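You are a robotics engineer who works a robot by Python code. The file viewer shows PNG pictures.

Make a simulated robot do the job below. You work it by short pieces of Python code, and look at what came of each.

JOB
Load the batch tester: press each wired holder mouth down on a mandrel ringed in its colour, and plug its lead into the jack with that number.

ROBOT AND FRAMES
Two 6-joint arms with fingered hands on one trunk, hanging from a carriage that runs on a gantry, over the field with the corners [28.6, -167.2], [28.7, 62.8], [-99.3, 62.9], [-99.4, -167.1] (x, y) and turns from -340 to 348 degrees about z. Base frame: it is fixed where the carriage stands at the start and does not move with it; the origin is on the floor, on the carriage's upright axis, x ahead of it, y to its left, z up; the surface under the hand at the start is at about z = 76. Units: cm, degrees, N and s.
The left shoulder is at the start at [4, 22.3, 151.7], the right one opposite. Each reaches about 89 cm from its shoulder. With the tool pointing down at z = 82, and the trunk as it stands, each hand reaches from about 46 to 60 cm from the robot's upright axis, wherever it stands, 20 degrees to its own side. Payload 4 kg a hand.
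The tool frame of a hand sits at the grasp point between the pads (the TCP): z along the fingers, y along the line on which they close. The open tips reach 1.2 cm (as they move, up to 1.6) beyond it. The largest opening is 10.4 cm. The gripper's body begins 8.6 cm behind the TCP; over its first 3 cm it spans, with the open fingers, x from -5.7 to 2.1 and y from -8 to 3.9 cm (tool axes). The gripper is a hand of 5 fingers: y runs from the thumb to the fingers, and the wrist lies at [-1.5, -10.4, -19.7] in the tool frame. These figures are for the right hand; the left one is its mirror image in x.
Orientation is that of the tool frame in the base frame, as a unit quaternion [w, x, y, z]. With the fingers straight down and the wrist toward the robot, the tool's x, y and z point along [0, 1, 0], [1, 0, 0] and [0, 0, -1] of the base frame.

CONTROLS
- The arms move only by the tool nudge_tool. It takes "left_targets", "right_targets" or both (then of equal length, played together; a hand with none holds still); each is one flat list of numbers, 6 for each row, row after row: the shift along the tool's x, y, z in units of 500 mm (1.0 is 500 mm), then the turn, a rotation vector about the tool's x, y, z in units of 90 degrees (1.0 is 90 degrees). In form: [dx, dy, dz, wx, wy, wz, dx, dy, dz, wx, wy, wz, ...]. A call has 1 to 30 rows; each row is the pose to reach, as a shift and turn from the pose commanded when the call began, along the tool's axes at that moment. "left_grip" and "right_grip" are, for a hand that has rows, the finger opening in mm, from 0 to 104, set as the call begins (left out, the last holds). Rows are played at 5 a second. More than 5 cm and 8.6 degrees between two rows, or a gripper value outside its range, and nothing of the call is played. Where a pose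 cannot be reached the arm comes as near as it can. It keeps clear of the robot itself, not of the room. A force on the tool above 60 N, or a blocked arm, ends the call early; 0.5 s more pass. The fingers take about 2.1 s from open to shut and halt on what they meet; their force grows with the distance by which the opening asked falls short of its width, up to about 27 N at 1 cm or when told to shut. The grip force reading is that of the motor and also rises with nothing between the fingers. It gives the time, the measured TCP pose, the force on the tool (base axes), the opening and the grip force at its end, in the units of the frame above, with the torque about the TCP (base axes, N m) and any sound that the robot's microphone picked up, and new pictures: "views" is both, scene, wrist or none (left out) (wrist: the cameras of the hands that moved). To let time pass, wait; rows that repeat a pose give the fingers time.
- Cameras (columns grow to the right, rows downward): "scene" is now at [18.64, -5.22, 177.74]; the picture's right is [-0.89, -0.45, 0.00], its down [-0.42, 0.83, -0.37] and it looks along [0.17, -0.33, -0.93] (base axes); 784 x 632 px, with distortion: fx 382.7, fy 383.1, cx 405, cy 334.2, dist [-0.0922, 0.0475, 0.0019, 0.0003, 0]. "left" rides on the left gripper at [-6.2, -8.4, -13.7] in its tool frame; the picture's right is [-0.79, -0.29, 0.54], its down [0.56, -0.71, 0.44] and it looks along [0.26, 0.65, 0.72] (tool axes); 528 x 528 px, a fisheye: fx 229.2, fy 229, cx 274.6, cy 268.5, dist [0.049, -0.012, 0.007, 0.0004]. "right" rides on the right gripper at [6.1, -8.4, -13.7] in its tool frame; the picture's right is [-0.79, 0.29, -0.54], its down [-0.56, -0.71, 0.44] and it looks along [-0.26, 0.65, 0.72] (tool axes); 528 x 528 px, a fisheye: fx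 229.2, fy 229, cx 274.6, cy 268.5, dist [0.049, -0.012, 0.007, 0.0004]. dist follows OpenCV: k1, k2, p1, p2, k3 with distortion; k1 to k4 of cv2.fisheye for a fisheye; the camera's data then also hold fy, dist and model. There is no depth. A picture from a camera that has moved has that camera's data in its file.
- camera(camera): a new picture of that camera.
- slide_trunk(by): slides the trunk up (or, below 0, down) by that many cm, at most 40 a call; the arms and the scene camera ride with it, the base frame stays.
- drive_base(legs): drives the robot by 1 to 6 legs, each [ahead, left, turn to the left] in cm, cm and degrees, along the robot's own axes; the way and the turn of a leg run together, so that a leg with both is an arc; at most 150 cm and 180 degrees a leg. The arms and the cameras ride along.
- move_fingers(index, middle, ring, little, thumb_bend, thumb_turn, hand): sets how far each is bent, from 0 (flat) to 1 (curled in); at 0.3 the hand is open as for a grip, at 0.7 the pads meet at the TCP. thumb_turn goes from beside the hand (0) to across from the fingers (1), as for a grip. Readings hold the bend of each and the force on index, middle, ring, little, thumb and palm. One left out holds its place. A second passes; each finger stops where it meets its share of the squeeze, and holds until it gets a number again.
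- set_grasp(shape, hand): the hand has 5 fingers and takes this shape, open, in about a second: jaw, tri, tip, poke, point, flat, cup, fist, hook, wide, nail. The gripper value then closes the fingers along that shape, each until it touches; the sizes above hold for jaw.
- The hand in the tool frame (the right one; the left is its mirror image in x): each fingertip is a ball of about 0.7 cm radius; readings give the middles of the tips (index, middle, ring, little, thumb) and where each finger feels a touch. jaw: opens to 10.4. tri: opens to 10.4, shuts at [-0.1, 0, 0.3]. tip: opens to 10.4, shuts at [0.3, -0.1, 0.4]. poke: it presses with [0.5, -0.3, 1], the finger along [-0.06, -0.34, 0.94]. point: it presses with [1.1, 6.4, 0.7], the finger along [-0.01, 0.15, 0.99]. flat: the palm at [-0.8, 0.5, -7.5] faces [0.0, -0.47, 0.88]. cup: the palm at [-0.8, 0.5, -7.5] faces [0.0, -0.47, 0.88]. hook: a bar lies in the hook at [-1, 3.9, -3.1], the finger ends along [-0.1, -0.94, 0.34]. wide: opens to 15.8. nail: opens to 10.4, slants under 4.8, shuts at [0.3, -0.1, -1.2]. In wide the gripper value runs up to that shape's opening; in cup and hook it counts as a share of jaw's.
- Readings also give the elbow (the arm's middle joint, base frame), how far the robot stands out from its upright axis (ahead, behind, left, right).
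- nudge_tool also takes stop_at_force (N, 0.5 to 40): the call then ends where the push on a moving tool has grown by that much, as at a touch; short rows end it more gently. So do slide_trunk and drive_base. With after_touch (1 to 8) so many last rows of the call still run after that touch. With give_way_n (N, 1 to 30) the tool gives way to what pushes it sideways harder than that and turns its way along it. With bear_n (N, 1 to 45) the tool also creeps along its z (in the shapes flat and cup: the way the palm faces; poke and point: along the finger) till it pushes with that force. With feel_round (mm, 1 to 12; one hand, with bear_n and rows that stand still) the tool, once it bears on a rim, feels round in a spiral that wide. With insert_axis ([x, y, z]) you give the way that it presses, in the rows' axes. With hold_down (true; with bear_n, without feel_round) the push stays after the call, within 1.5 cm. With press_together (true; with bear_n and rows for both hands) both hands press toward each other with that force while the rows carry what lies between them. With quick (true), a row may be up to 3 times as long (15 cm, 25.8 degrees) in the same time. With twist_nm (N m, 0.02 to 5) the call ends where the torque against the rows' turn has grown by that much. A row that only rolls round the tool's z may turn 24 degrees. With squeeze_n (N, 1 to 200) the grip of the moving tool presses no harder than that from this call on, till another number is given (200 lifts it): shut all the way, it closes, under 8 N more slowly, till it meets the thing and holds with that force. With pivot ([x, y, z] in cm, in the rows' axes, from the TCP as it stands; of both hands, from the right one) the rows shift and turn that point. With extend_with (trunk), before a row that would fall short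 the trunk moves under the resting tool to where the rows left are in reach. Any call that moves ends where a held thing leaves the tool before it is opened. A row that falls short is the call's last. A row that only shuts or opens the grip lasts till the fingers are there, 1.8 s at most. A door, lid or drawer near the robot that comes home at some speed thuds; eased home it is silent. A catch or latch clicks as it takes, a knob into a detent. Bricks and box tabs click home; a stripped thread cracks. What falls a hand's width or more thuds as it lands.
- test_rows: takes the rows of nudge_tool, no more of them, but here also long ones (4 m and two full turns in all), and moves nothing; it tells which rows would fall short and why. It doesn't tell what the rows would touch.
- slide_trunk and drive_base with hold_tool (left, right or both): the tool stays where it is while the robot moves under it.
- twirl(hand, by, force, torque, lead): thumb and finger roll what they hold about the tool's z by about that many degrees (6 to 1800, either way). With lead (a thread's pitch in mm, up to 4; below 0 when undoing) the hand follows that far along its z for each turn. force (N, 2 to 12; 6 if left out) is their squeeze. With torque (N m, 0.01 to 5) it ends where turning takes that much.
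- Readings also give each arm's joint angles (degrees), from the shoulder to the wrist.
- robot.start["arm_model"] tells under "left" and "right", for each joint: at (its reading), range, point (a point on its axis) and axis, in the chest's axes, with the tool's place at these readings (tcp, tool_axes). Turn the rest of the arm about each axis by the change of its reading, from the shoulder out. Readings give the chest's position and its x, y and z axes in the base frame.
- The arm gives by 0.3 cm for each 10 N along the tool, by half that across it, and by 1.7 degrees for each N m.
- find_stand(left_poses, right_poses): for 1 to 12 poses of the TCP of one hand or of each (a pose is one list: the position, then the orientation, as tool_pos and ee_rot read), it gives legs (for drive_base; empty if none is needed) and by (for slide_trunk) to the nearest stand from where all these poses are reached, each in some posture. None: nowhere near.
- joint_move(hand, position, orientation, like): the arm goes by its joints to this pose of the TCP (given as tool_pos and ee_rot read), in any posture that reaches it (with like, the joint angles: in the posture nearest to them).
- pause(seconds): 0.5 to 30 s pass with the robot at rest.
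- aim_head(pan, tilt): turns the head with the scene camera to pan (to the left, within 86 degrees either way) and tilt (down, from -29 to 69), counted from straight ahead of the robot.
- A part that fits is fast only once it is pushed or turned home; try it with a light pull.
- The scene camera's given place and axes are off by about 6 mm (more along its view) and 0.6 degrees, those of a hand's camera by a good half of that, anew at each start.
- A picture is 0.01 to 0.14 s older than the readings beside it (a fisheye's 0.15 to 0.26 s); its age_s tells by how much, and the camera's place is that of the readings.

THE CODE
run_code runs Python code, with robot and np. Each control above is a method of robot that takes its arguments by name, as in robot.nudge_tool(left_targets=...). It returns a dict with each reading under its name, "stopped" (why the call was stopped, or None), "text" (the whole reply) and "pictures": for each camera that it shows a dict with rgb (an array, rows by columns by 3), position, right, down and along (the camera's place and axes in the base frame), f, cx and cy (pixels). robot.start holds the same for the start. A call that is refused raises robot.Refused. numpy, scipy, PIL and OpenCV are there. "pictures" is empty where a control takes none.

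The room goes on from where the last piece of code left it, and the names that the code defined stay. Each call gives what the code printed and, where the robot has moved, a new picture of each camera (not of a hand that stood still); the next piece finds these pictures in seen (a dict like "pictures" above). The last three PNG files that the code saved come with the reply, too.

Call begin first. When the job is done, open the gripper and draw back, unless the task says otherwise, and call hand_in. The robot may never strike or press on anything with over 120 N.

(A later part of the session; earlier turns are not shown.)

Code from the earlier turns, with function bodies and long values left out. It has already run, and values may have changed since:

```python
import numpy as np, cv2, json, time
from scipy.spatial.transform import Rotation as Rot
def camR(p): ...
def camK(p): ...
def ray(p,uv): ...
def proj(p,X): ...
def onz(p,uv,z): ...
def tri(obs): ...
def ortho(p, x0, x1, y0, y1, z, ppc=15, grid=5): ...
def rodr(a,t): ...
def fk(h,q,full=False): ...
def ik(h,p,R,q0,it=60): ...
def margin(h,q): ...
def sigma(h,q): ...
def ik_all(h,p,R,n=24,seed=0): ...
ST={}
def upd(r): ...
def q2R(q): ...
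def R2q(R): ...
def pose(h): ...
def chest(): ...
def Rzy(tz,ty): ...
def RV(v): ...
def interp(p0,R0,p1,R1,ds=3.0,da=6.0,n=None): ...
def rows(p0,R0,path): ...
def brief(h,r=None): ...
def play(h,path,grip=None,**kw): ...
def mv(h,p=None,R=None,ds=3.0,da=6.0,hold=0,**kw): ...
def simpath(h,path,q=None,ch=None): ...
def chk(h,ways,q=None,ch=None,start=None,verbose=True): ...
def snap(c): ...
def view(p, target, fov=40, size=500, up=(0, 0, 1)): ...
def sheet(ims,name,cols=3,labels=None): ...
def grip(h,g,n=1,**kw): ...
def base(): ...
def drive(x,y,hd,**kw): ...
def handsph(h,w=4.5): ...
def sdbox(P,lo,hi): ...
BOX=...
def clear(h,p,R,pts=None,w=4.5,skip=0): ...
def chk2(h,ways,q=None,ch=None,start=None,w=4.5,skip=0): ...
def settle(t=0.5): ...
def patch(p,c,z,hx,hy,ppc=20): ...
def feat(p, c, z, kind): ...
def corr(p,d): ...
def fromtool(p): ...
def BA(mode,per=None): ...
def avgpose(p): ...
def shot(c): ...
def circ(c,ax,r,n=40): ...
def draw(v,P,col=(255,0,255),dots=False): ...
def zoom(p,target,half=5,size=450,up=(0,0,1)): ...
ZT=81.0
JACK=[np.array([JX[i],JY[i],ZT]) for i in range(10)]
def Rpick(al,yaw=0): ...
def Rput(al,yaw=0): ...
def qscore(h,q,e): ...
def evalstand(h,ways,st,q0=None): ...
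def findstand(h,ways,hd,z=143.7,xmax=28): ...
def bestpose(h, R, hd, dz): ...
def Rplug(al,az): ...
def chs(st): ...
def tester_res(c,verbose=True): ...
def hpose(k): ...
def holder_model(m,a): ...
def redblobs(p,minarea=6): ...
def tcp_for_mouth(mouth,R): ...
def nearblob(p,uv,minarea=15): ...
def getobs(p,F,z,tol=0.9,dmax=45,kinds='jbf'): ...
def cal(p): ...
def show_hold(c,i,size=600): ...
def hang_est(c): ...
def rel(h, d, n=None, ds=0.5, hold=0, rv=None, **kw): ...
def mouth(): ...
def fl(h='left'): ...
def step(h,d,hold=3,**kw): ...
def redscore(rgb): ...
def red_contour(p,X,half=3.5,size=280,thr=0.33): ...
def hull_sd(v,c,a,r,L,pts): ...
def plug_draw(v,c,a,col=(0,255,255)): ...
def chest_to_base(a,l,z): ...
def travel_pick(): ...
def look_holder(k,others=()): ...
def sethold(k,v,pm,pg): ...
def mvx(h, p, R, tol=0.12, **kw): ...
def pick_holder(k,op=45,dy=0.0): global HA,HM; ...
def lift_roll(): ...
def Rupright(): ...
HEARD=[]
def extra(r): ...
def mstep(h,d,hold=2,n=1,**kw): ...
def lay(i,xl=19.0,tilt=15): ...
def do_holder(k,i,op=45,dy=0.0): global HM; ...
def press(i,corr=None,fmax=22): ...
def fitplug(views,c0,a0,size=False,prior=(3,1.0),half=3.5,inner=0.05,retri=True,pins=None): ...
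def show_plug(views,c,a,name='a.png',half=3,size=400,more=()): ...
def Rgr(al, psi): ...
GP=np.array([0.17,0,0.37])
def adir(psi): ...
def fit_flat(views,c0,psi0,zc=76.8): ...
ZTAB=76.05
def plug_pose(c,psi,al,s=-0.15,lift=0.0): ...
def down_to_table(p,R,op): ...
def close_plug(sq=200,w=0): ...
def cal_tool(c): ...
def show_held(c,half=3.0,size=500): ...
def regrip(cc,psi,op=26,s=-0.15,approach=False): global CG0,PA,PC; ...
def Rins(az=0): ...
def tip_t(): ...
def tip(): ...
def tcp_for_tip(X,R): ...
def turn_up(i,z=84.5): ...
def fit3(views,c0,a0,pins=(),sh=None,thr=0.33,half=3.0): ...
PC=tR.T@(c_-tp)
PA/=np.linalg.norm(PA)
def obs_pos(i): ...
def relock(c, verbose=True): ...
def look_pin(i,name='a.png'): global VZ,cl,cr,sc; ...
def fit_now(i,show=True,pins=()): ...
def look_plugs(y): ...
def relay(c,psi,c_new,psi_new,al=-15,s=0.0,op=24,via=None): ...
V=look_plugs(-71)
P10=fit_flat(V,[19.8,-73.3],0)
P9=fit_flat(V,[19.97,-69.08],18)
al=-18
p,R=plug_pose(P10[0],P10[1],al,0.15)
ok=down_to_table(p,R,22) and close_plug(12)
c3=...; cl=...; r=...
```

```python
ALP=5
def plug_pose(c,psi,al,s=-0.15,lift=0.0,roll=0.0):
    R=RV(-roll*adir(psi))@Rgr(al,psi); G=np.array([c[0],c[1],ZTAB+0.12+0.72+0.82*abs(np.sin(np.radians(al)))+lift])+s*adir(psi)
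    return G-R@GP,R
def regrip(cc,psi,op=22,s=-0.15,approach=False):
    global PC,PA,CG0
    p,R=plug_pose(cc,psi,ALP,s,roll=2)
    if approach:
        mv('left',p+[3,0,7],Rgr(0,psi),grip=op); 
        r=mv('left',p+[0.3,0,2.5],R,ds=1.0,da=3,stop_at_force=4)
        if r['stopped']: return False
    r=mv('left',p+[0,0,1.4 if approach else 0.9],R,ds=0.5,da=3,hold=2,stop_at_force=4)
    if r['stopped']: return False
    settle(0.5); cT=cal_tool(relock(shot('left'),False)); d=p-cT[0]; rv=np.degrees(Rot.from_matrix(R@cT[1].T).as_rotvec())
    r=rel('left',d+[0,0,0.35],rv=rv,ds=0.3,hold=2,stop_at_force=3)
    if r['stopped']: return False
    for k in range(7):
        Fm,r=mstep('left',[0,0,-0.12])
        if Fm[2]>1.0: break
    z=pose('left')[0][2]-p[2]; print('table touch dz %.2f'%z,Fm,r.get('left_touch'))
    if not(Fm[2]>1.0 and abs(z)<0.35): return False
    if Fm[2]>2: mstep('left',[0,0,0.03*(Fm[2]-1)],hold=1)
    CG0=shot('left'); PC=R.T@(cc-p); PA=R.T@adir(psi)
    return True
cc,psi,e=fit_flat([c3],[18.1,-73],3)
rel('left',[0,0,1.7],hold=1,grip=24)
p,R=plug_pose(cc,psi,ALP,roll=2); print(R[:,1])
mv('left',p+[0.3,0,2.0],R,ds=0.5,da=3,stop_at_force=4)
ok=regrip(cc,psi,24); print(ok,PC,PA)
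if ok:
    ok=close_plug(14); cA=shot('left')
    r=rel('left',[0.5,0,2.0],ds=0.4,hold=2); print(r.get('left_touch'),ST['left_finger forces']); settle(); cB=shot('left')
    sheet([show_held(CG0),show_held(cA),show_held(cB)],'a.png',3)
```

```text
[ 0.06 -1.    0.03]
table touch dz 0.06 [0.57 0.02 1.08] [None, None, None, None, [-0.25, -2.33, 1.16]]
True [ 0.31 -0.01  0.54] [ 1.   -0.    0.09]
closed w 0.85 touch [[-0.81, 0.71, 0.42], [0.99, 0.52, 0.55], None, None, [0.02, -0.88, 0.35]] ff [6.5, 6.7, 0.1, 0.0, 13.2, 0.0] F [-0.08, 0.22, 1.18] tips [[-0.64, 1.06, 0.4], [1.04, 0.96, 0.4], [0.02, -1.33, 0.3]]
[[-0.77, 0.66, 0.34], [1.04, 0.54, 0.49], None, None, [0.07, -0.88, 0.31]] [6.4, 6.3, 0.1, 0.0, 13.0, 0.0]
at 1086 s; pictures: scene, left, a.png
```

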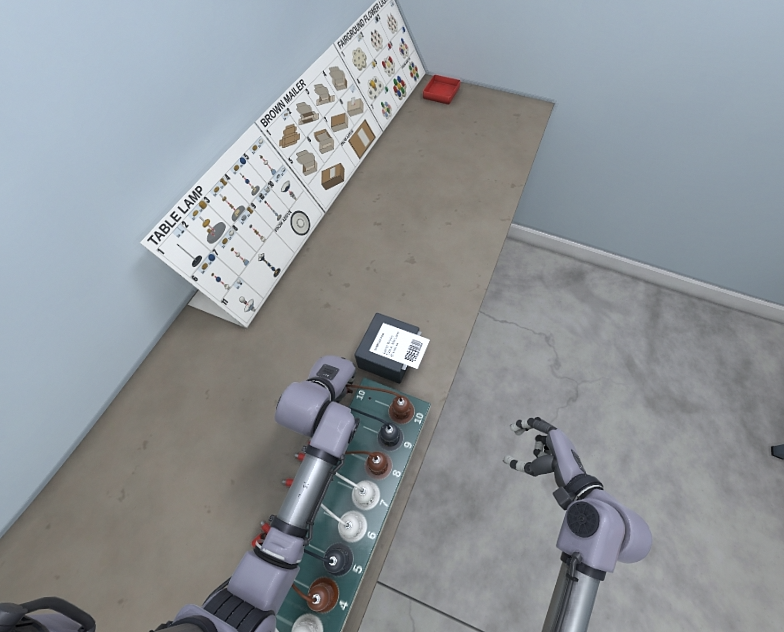

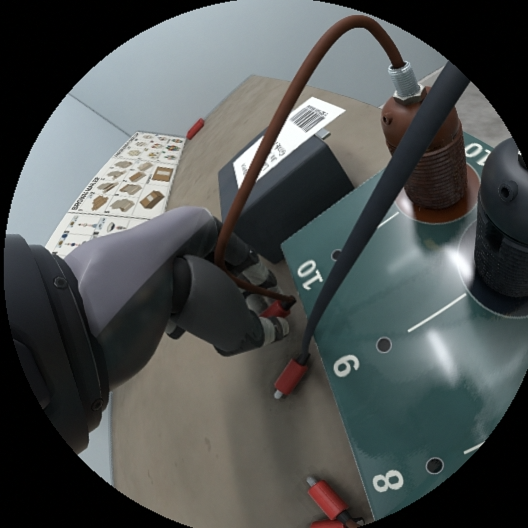

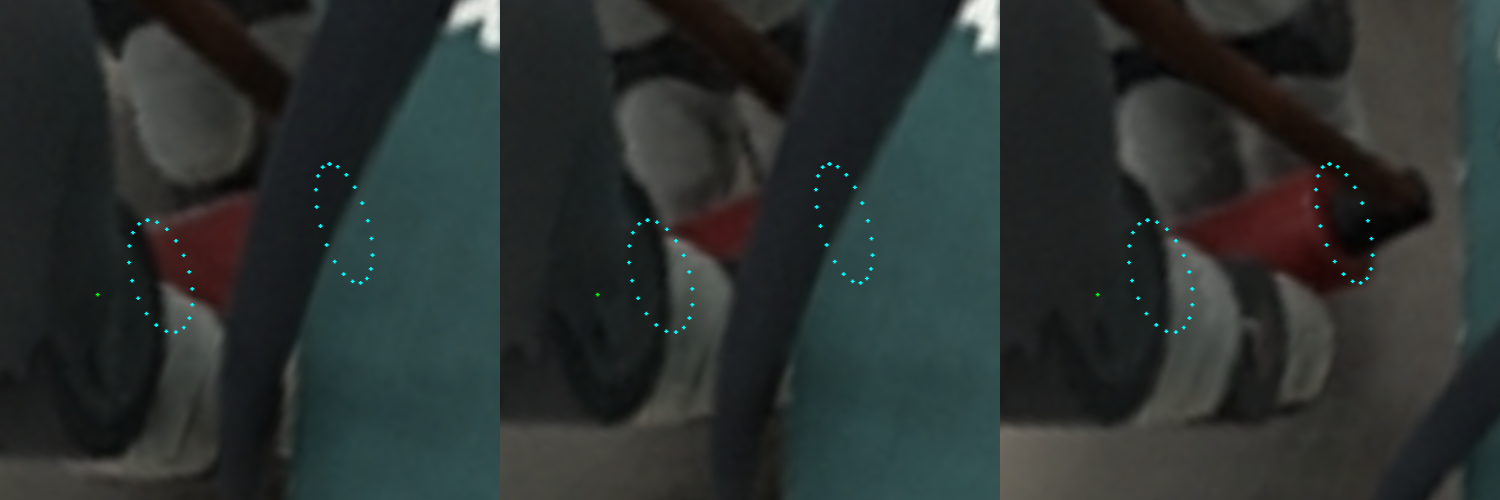

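```python
def from_touch():
    global PC,PA
    T=ST['left_touch']; yf=lambda x: T[0][1]+(T[1][1]-T[0][1])*(x-T[0][0])/(T[1][0]-T[0][0])
    sl=0.7*(T[1][1]-T[0][1])/(T[1][0]-T[0][0])+0.3*PA[1]; y0=(yf(T[4][0])+T[4][1])/2
    PC=np.array([PC[0],y0+sl*(PC[0]-T[4][0]),PC[2]]); PA=np.array([PA[0],sl,PA[2]]); PA/=np.linalg.norm(PA); print('from touch',PC,PA)
from_touch()
R1=Rins(); print(R1[:,2],R1[:,1])
pz=tcp_for_tip(JACK[9]-[0,0,0.97],R1); print(pz)
S=handsph('left',1.0); Pw=pz+S[:,:3]@R1.T
for s_,q_ in zip(S,Pw): print(s_,q_,{k:round(float(sdbox(q_,*BOX[k])-s_[3]),1) for k in('table','tester','printer')})
```

```text
from touch [ 0.31 -0.22  0.54] [ 0.99 -0.07  0.09]
[-1.   -0.01 -0.09] [-0.   -1.    0.07]
[ 12.25 -72.86  82.64]
[-0.8   1.2   0.4   0.75] [ 11.78 -74.    83.49] {'table': 6.7, 'tester': 1.7, 'printer': 3.7}
[1.   1.2  0.4  0.75] [ 11.94 -74.13  81.7 ] {'table': 5.0, 'tester': -0.0, 'printer': 3.6}
[-0.   -1.2   0.3   0.75] [ 11.95 -71.67  82.53] {'table': 5.8, 'tester': 0.8, 'printer': 6.1}
[-0.9   2.   -1.    0.85] [ 13.17 -74.78  83.77] {'table': 6.9, 'tester': 1.9, 'printer': 2.9}
[ 1.    2.3  -1.    0.85] [ 13.33 -75.22  81.9 ] {'table': 5.1, 'tester': 0.1, 'printer': 2.4}
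[-1.    2.75 -3.2   1.  ] [ 15.35 -75.51  84.12] {'table': 7.1, 'tester': 2.1, 'printer': 2.0}
[ 1.    3.15 -3.2   1.  ] [ 15.53 -76.06  82.16] {'table': 5.2, 'tester': 0.2, 'printer': 1.4}
[-0.  -2.2 -1.5  0.9] [ 13.74 -70.66  82.61] {'table': 5.7, 'tester': 0.7, 'printer': 6.9}
[-0.   -2.95 -4.3   1.1 ] [ 16.53 -69.89  82.8 ] {'table': 5.7, 'tester': 1.1, 'printer': 7.5}
[-0.5 -3.5 -8.   1.8] [ 20.18 -69.28  83.58] {'table': 5.8, 'tester': 3.8, 'printer': 7.7}
[ 2.8  2.  -3.5  0.9] [ 15.98 -75.04  80.31] {'table': 3.4, 'tester': -0.1, 'printer': 2.6}
[ 2.7  0.  -3.6  0.9] [ 16.07 -73.04  80.27] {'table': 3.4, 'tester': -0.0, 'printer': 4.6}
[ 4.7  2.  -4.3  0.9] [ 16.94 -75.17  78.49] {'table': 1.6, 'tester': 0.8, 'printer': 2.4}
[ 4.5  0.  -4.5  0.9] [ 17.13 -73.16  78.56] {'table': 1.7, 'tester': 1.0, 'printer': 4.4}
[-1.   2.7 -7.5  1.3] [ 19.63 -75.43  84.49] {'table': 7.2, 'tester': 4.3, 'printer': 2.2}
[ 4.7  2.2 -7.8  1.3] [ 20.43 -75.35  78.81] {'table': 1.5, 'tester': 3.9, 'printer': 2.7}
[  1.5  -2.  -10.    3.7] [ 22.34 -70.91  81.87] {'table': 2.2, 'tester': 3.5, 'printer': 5.0}
[  1.5  -5.5 -13.    3.5] [ 25.33 -67.4   81.88] {'table': 2.4, 'tester': 6.7, 'printer': 9.8}
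[  1.5 -10.4 -19.7   6. ] [ 32.01 -62.47  82.1 ] {'table': 0.1, 'tester': 10.8, 'printer': 15.3}
[ -6.3  -8.9 -14.4   2.5] [ 26.05 -63.43  89.5 ] {'table': 11.0, 'tester': 11.3, 'printer': 14.8}
at 1086 s; pictures: none, as the robot has not moved
```

```python
Robs=Rput(50)
def obs_pos(i): return np.array([-4.5,JACK[i][1]-0.7,84.5])
def to_hover(i,h=0.8):
    r=turn_up(i,84.0)
    if r['stopped']: return False
    bx,by,bh=base()
    r=upd(robot.drive_base(legs=[[0,float(4.7-bx),0]],hold_tool='left')); extra(r)
    mv('right',obs_pos(i),Robs,ds=2,hold=1)
    R1=Rins()
    r=mv('left',tcp_for_tip(JACK[i]+[0,0,h],R1),R1,ds=0.4,da=2,hold=2,stop_at_force=3); settle()
    print('hover',tip()-JACK[i],r.get('left_touch'),ST['left_finger forces'])
    return not r['stopped']
ok=to_hover(9)
look_pin(9,'b.png'); c_,a_,T=fit_now(9)
```

```text
hover [-0.09 -0.05  0.83] [[-0.65, 0.66, 0.33], [1.0, 0.51, 0.54], None, None, [-0.04, -0.94, 0.25]] [7.0, 6.4, 0.0, 0.1, 13.6, 0.1]
relock right 3 [-0.1   0.   -0.03 -0.01 -0.01  0.03]
relock scene 11 [-0.    0.    0.01  0.01  0.01  0.01]
centre [ 11.89 -72.77  84.05] axis [-0.04 -0.09 -1.  ] tip-jack [ 0.07 -0.3   0.81] sd [0.05 0.04 0.06 0.03 0.02] shifts [ 0.01 -0.   -0.01 -0.01  0.03  0.01] in tool [ 0.32 -0.14  0.4 ] [0.99 0.01 0.12]
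at 1099 s; pictures: scene, right, left, b.png, a.png
```

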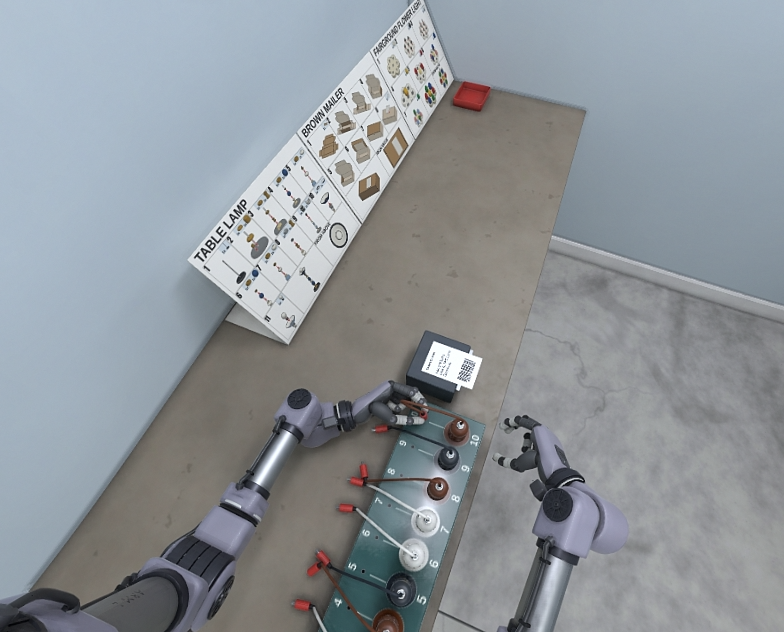

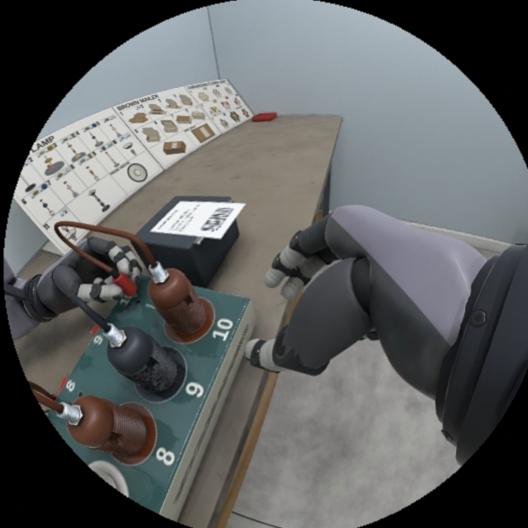

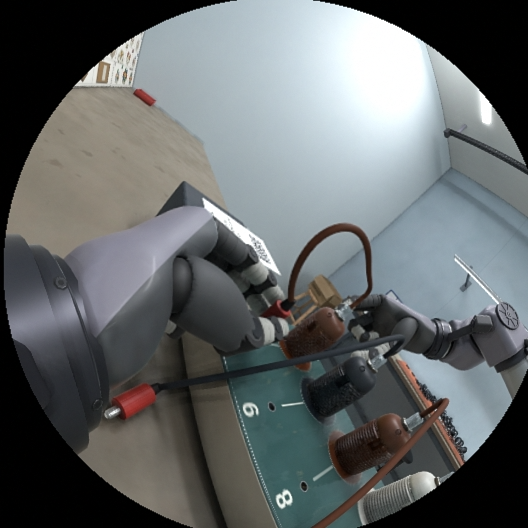

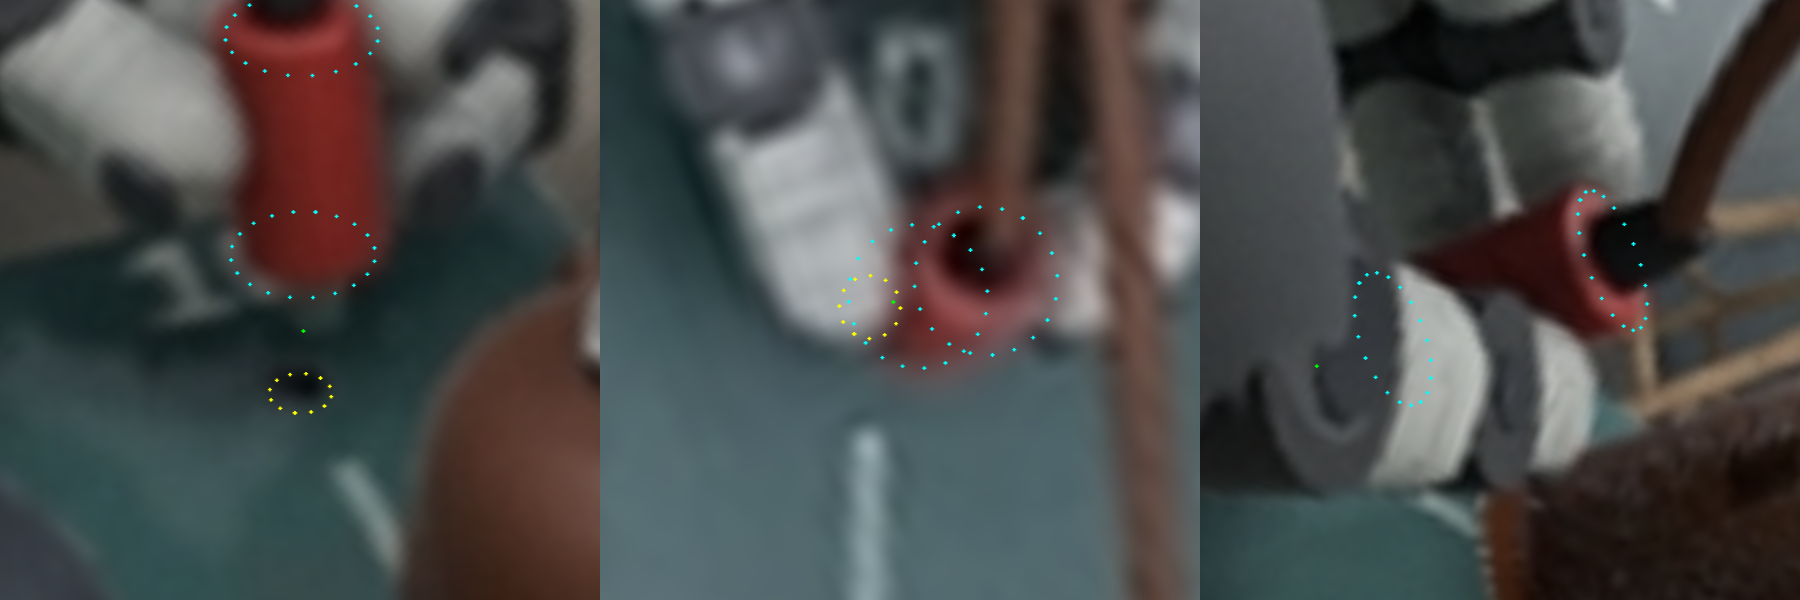

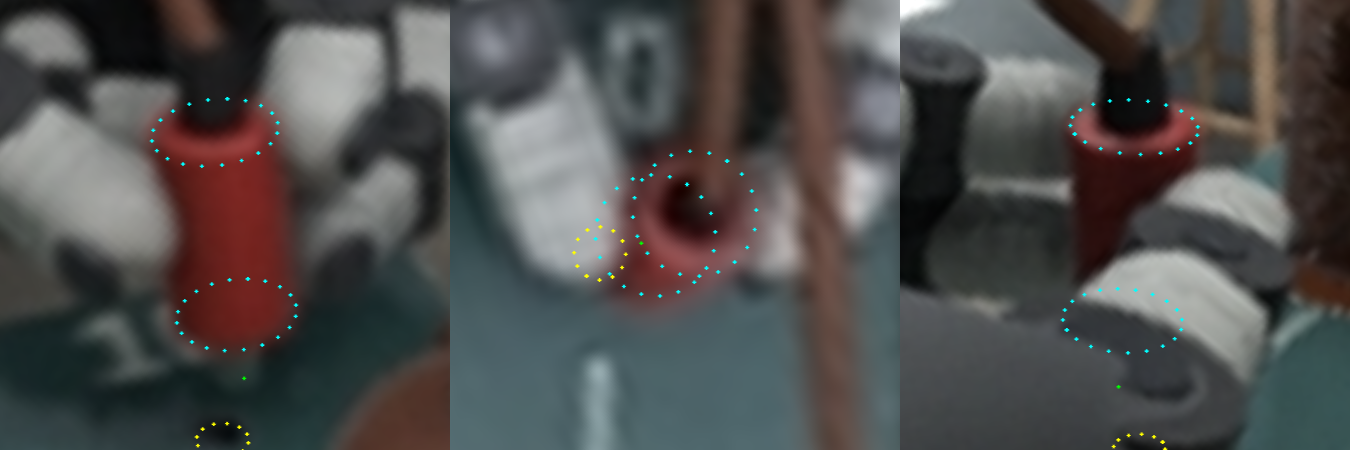

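```python
def correct(i,c_,a_,T,h=0.45,gain=1.0):
    global PC,PA
    tp,tR=cal_tool(cl); PC=tR.T@(c_-tp); PA=tR.T@a_
    ax=np.cross(a_,[0,0,-1]); rv=np.degrees(ax)*gain; dR=RV(rv)
    # the tip moves with the turn about the TCP
    T2=tp+dR@(T-tp); d=JACK[i]+[0,0,h]-T2
    print('correct',d,rv)
    r=rel('left',d,rv=rv,ds=0.2,hold=2,stop_at_force=3); settle(); return r
correct(9,c_,a_,T)
look_pin(9,'b.png'); c_,a_,T=fit_now(9,False)
```

```text
correct [-0.17  0.07 -0.35] [ 5.17 -2.22  0.  ]
relock right 3 [-0.1   0.   -0.03 -0.01 -0.01  0.03]
relock scene 11 [-0.    0.    0.01  0.02  0.01  0.01]
centre [ 11.75 -72.66  83.68] axis [ 0.05 -0.02 -1.  ] tip-jack [ 0.13 -0.03  0.44] sd [0.05 0.04 0.06 0.04 0.02] shifts [ 0.   -0.   -0.    0.01  0.01  0.01] in tool [ 0.31 -0.09  0.44] [1.   0.03 0.07]
at 1100 s; pictures: scene, left, b.png
```

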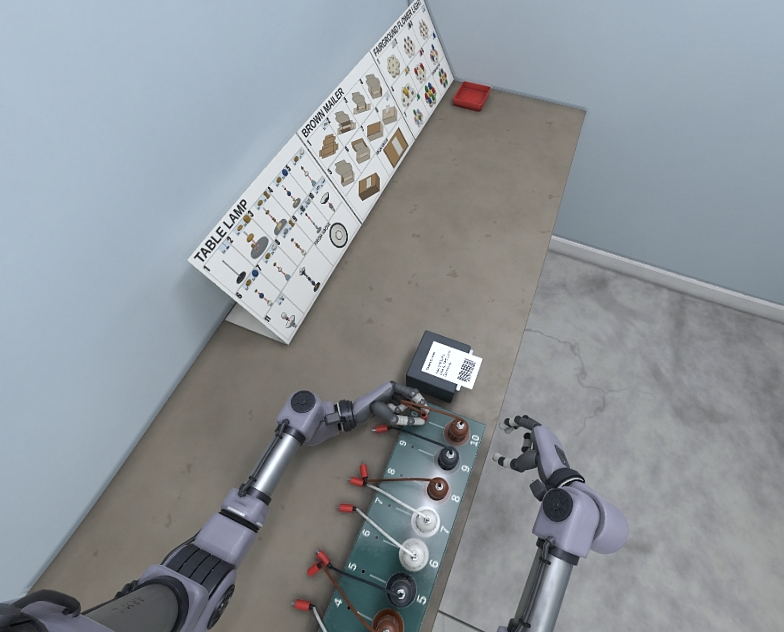

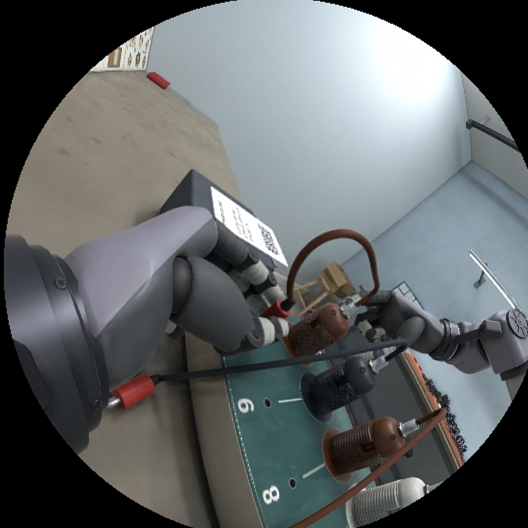

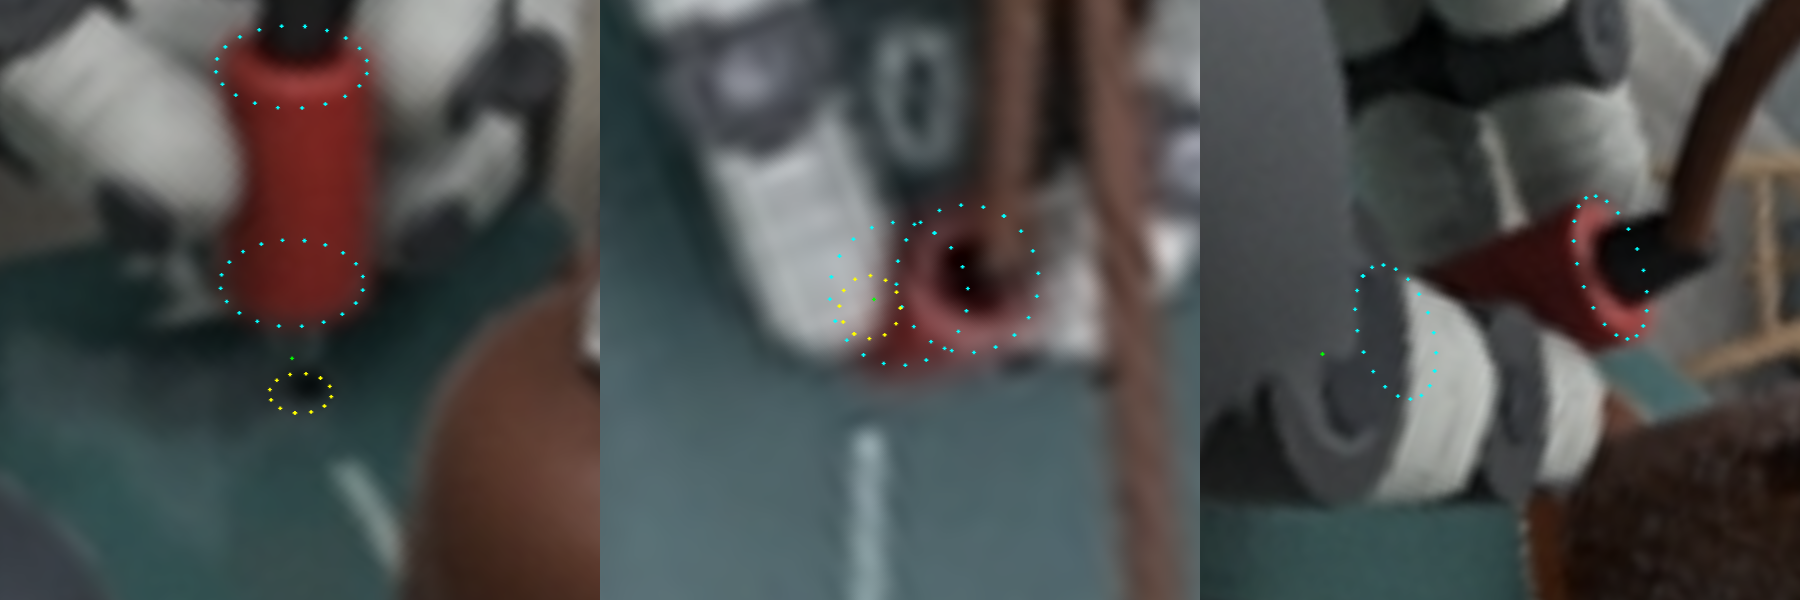

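```python
ZTIP=T[2]-ZT
def feed(n,dz=0.15,fmax=3.0,lat=True):
    global ZTIP
    n0=len(HEARD); Fm=np.zeros(3)
    for k in range(n):
        l=np.clip(Fm[:2]*0.04,-0.06,0.06)*(np.abs(Fm[:2])>0.5) if lat else np.zeros(2)
        Fm,r=mstep('left',[l[0],l[1],-dz],hold=4); ZTIP-=dz; Tt=r.get('left_touch')
        print('cmd tip z %.2f'%ZTIP,'F',Fm,'ff',[ST['left_finger forces'][j] for j in(0,1,2,3,4)],'tz',[None if (Tt is None or Tt[j] is None) else Tt[j][2] for j in(0,1,4)])
        if r['stopped'] or Fm[2]>fmax or len(HEARD)>n0: break
    return Fm,r
rel('left',[-0.04,0,-0.25],n=1,hold=1); ZTIP-=0.25
Fm,r=feed(9)
look_pin(9,'b.png')
```

```text
cmd tip z 0.04 F [ 0.15  0.16 -0.23] ff [7.0, 6.3, 0.0, 0.0, 13.5] tz [0.28, 0.49, 0.34]
cmd tip z -0.11 F [0.14 0.19 1.09] ff [7.2, 6.2, 0.1, 0.0, 13.5] tz [0.33, 0.56, 0.32]
cmd tip z -0.26 F [ 0.6  -0.44  3.92] ff [7.3, 5.7, 0.0, 0.0, 13.7] tz [0.23, 0.5, 0.23]
relock right 3 [-0.11  0.01 -0.02 -0.01 -0.    0.03]
relock scene 10 [-0.01  0.    0.01  0.01  0.01  0.02]
at 1104 s; pictures: scene, left, b.png
```

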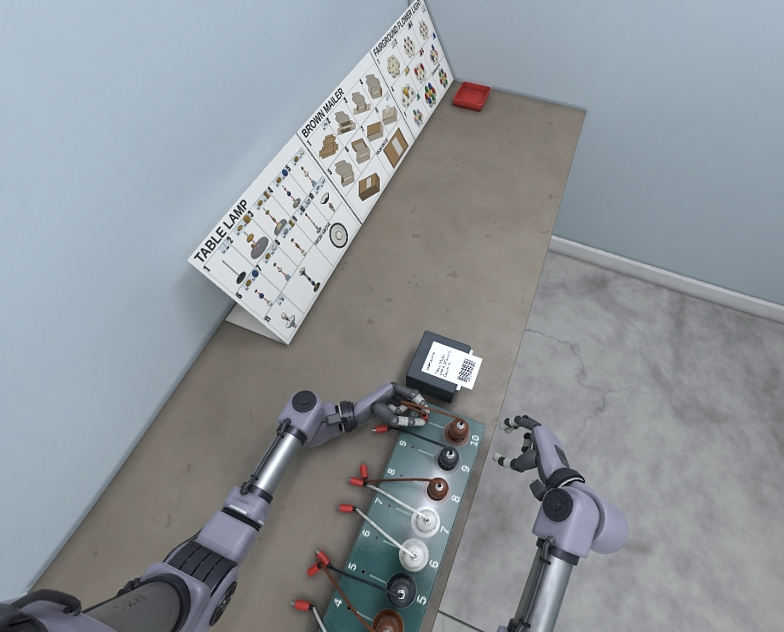

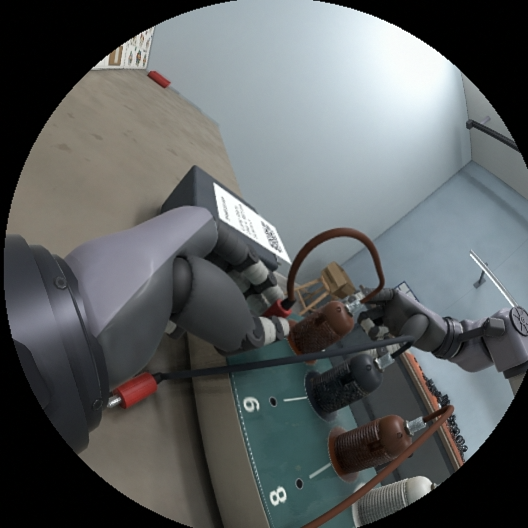

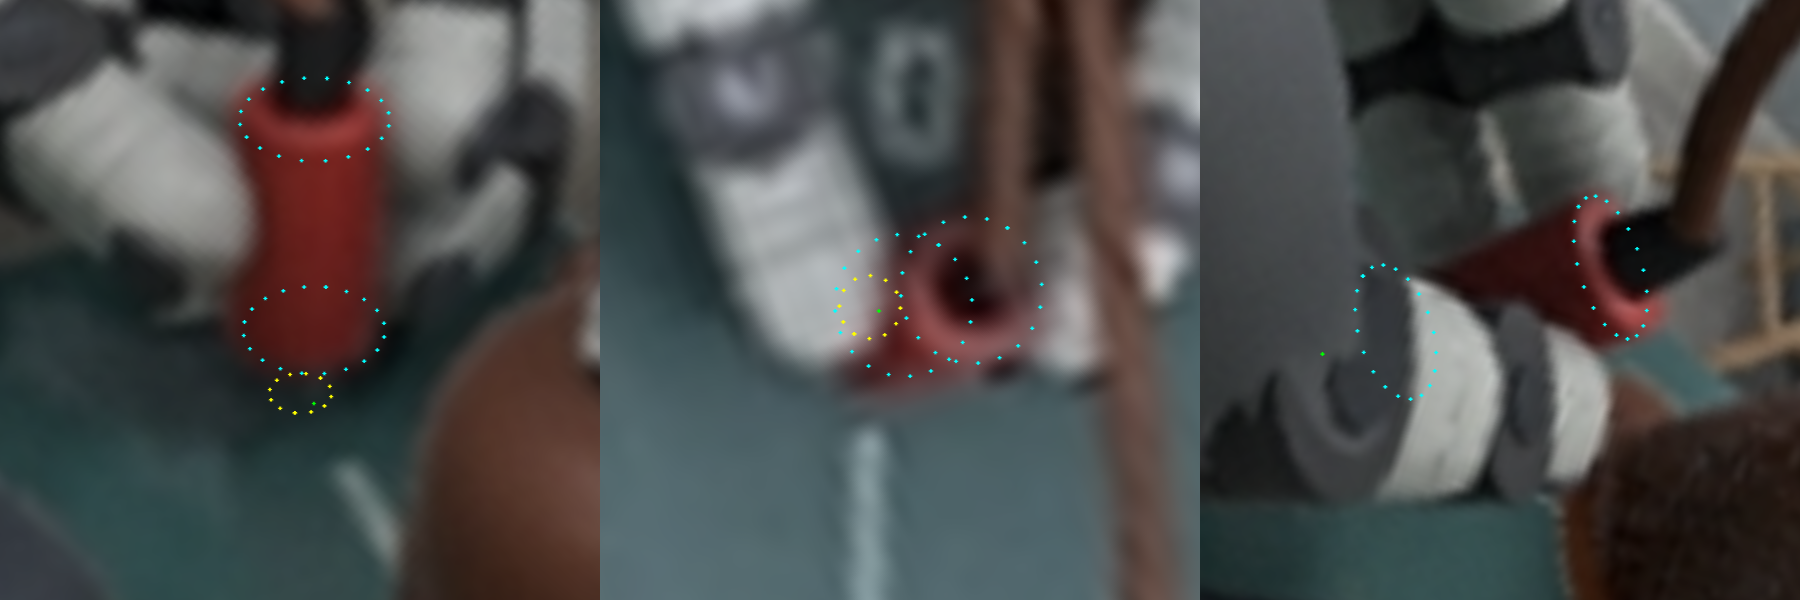

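```python
rel('left',[0,0,0.5],n=2,hold=2); settle(); ZTIP+=0.5
cr=relock(shot('right')); sc=relock(shot('scene')); cl=shot('left')
def avgshots(cam,n=3):
    L=[snap(cam) for _ in range(n)]; p=dict(L[-1]); p['rgb']=np.mean([l['rgb'].astype(float) for l in L],0).round().astype(np.uint8); return cal(p)
oo=[]
for c,thr in((cr,0.3),(sc,0.3),(sc,0.15),(cl,0.3)):
    v,pts=red_contour(c,JACK[9]+[0,0,2.4],2.5,400,thr)
    for q in pts: cv2.circle(v['rgb'],(int(q[0]),int(q[1])),1,(0,255,0),-1)
    draw(v,circ(JACK[9],[0,0,1],0.32,12),(255,255,0),True); oo.append(v)
sheet(oo,'a.png',4)
```

```text
relock right 3 [-0.1   0.01 -0.04 -0.01 -0.01  0.03]
relock scene 11 [-0.    0.    0.01  0.02  0.01  0.02]
at 1106 s; pictures: scene, left, a.png
```

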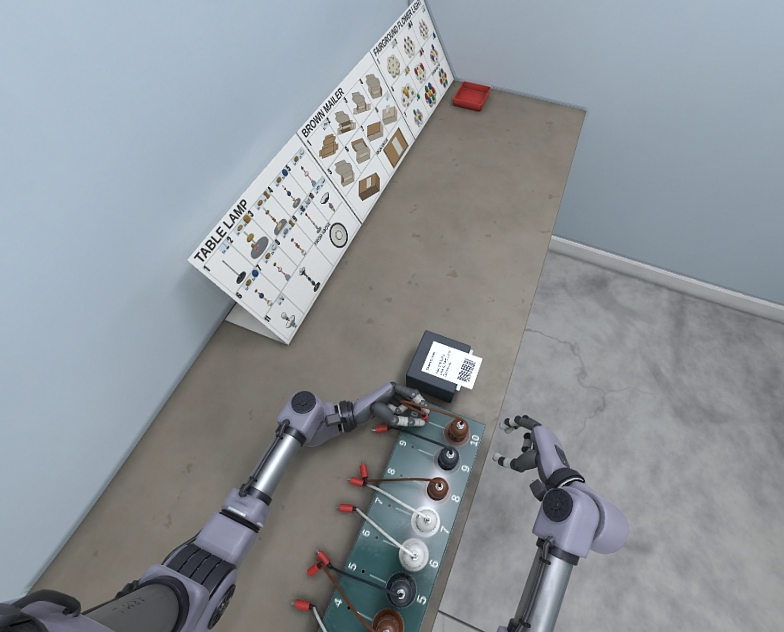

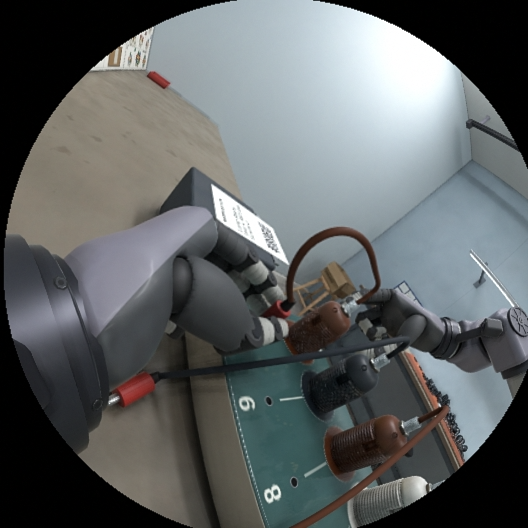

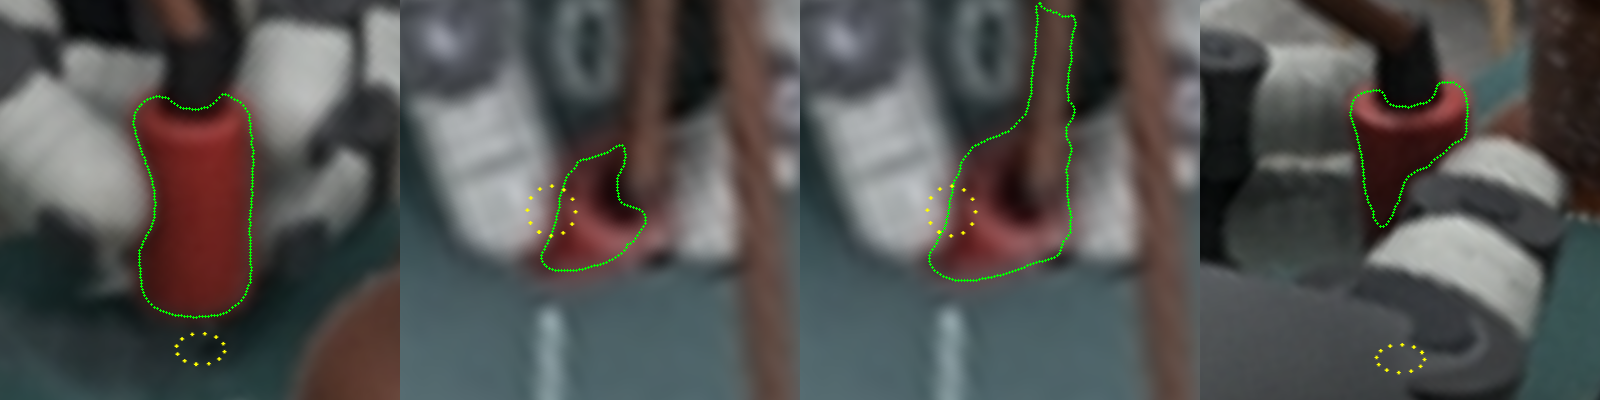

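```python
rel('left',[0.22,-0.03,0],n=1,hold=1)
Fm,r=feed(9,0.13)
look_pin(9,'b.png')
```

```text
cmd tip z 0.11 F [ 0.29  0.06 -0.37] ff [6.8, 6.3, 0.0, 0.1, 13.4] tz [0.3, 0.51, 0.3]
cmd tip z -0.02 F [ 0.19 -0.17 -0.33] ff [7.0, 6.3, 0.0, 0.0, 13.6] tz [0.35, 0.54, 0.32]
cmd tip z -0.15 F [ 0.17 -0.35 -0.33] ff [7.0, 6.4, 0.0, 0.1, 13.5] tz [0.27, 0.5, 0.25]
cmd tip z -0.28 F [ 0.71 -1.26  1.38] ff [7.1, 7.3, 0.0, 0.1, 13.1] tz [0.3, 0.52, 0.37]
cmd tip z -0.41 F [ 0.97 -1.7   2.87] ff [7.4, 6.8, 0.0, 0.0, 13.1] tz [0.29, 0.51, 0.26]
cmd tip z -0.54 F [0.57 0.07 4.91] ff [7.5, 5.3, 0.0, 0.1, 13.3] tz [0.35, 0.47, 0.26]
relock right 3 [-0.02  0.04 -0.02 -0.02  0.    0.02]
relock scene 10 [-0.01  0.01  0.02  0.01  0.01  0.03]
at 1113 s; pictures: scene, left, b.png
```

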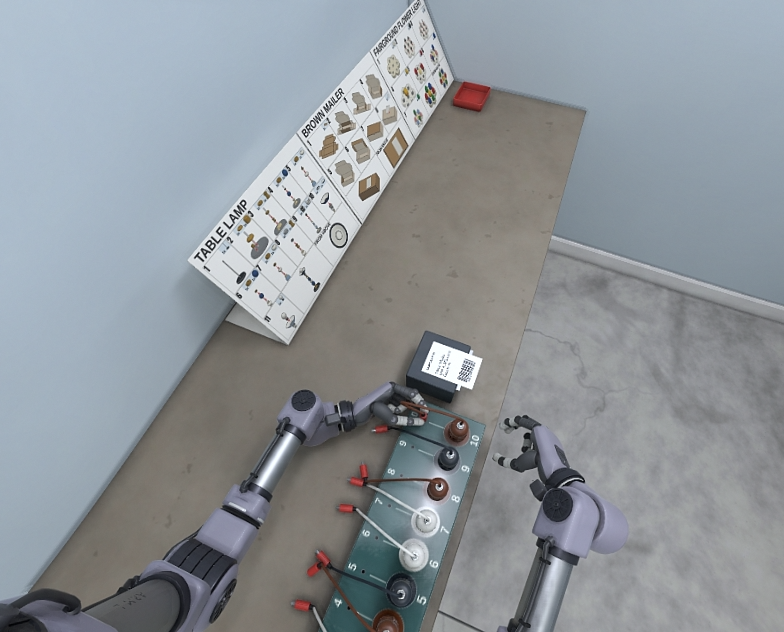

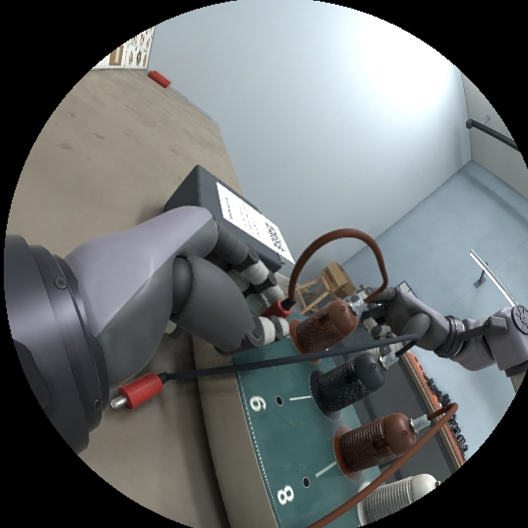

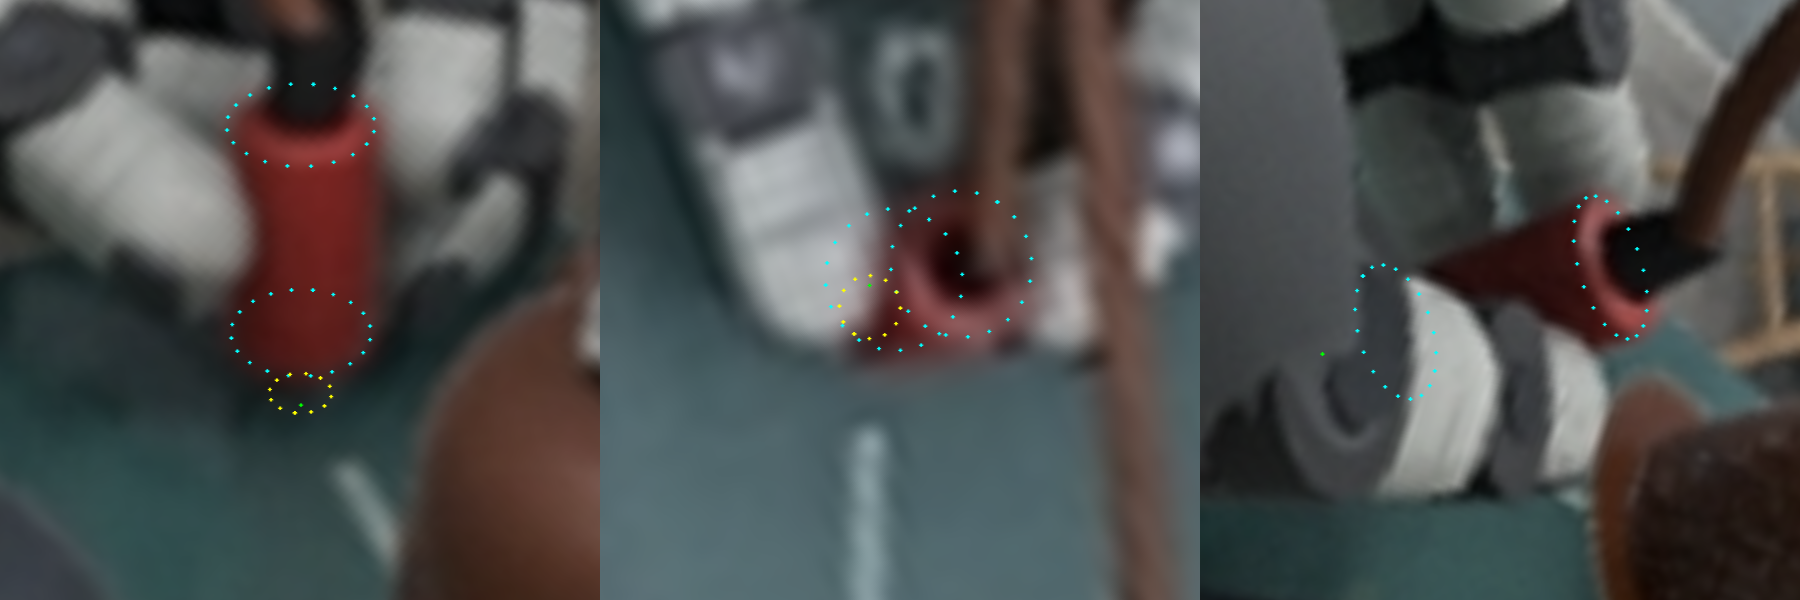

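```python
Fm,r=feed(7,0.13,9.0)
look_pin(9,'b.png')
```

```text
cmd tip z -0.67 F [0.48 0.01 6.41] ff [7.9, 5.0, 0.1, 0.0, 13.5] tz [0.42, 0.53, 0.32]
cmd tip z -0.80 F [1.5  0.22 8.49] ff [7.7, 5.5, 0.1, 0.1, 13.9] tz [0.36, 0.53, 0.31]
cmd tip z -0.93 F [ 1.05  0.62 10.59] ff [7.4, 6.0, 0.0, 0.0, 14.6] tz [0.36, 0.55, 0.32]
relock right 3 [-0.04  0.02 -0.02 -0.01  0.    0.02]
relock scene 10 [-0.    0.01  0.02  0.01  0.02  0.03]
at 1117 s; pictures: scene, b.png
```

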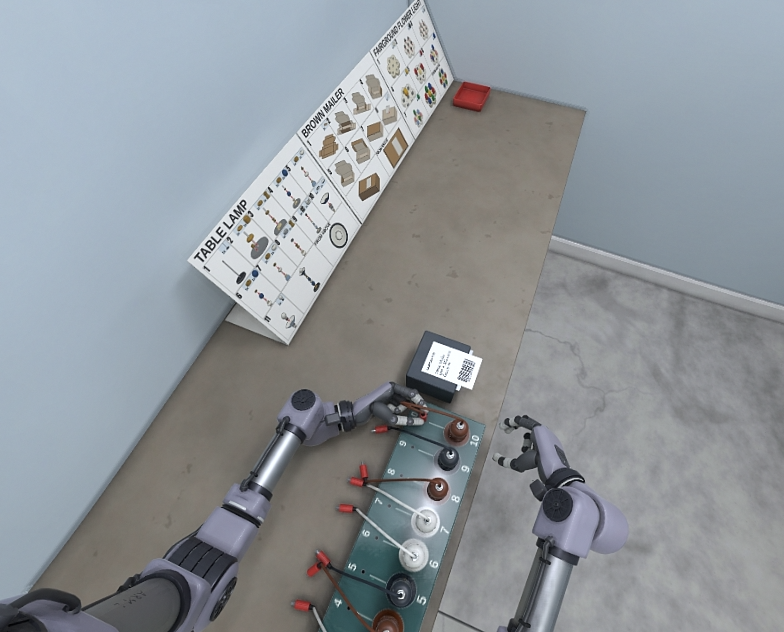

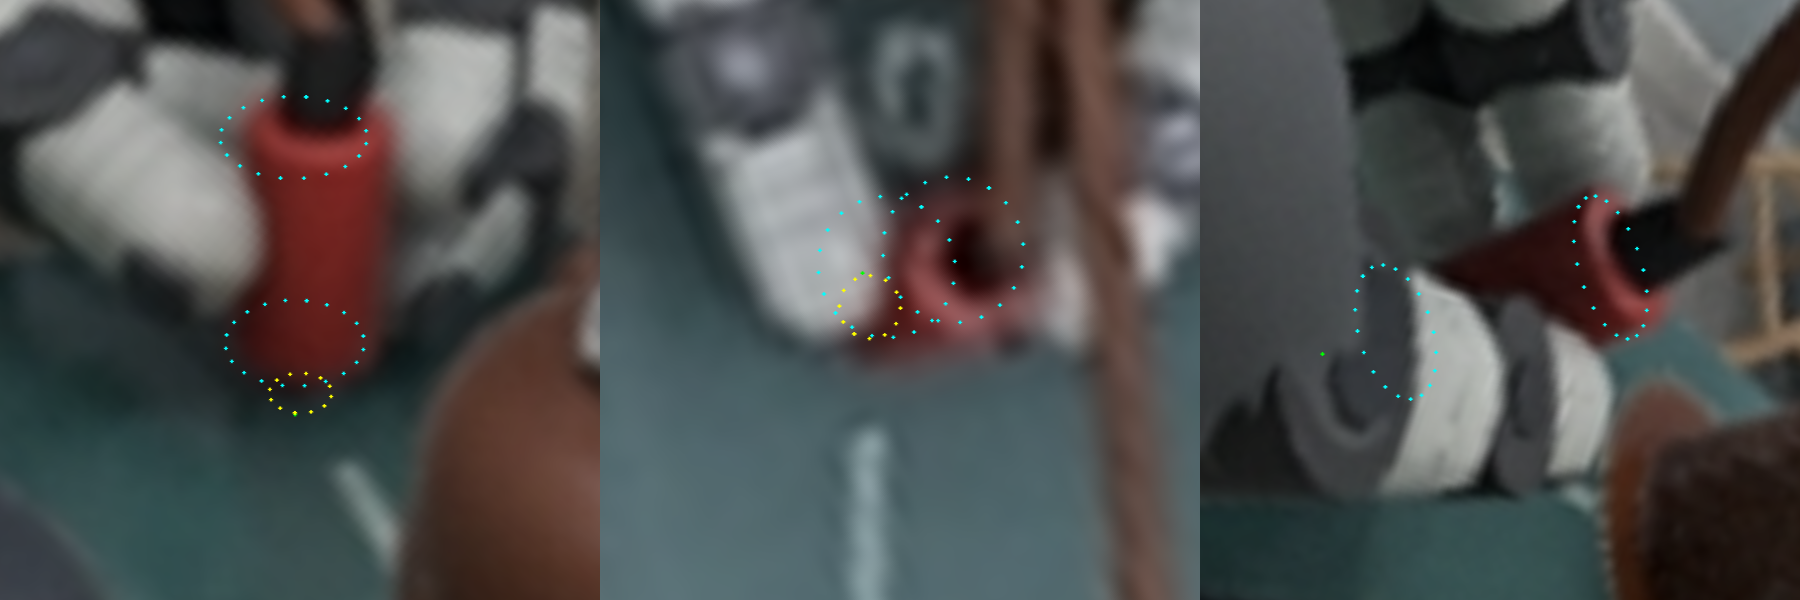

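```python
Fm,r=mstep('left',[0,0,0.3],hold=4); ZTIP+=0.3; print(Fm)
for d in ([0,0.15,0],[0,0.15,0],[0,-0.15,0],[0,-0.15,0],[0.15,0,0],[-0.15,0,0],[-0.15,0,0],[0.15,0,0]):
    Fm,r=mstep('left',d,hold=4); print(d,Fm,[ST['left_finger forces'][j] for j in(0,1,4)],pose('left')[0])
    if r['stopped']: break
look_pin(9,'b.png')
```

```text
[0.91 0.49 4.18]
[0, 0.15, 0] [ 0.84 -0.38  3.94] [6.8, 7.1, 13.6] [ 12.47 -72.81  83.04]
[0, 0.15, 0] [ 0.43 -1.17  3.41] [7.2, 7.6, 12.9] [ 12.31 -72.65  83.07]
[0, -0.15, 0] [ 0.59 -0.21  3.05] [7.2, 7.0, 13.8] [ 12.44 -72.82  83.05]
[0, -0.15, 0] [0.36 1.08 4.07] [7.2, 6.4, 14.3] [ 12.33 -72.88  83.06]
[0.15, 0, 0] [-0.75  1.41  3.87] [7.0, 6.0, 14.3] [ 12.38 -72.89  83.05]
[-0.15, 0, 0] [1.03 0.75 4.52] [7.2, 6.1, 14.6] [ 12.33 -72.91  83.04]
[-0.15, 0, 0] [2.32 0.38 4.53] [7.3, 7.1, 14.8] [ 12.3  -72.93  83.16]
[0.15, 0, 0] [1.02 0.87 3.72] [7.4, 6.8, 14.6] [ 12.35 -72.93  83.16]
relock right 3 [-0.02  0.04 -0.02 -0.02  0.    0.02]
relock scene 11 [-0.    0.01  0.01  0.01  0.01  0.01]
at 1127 s; pictures: scene, b.png
```

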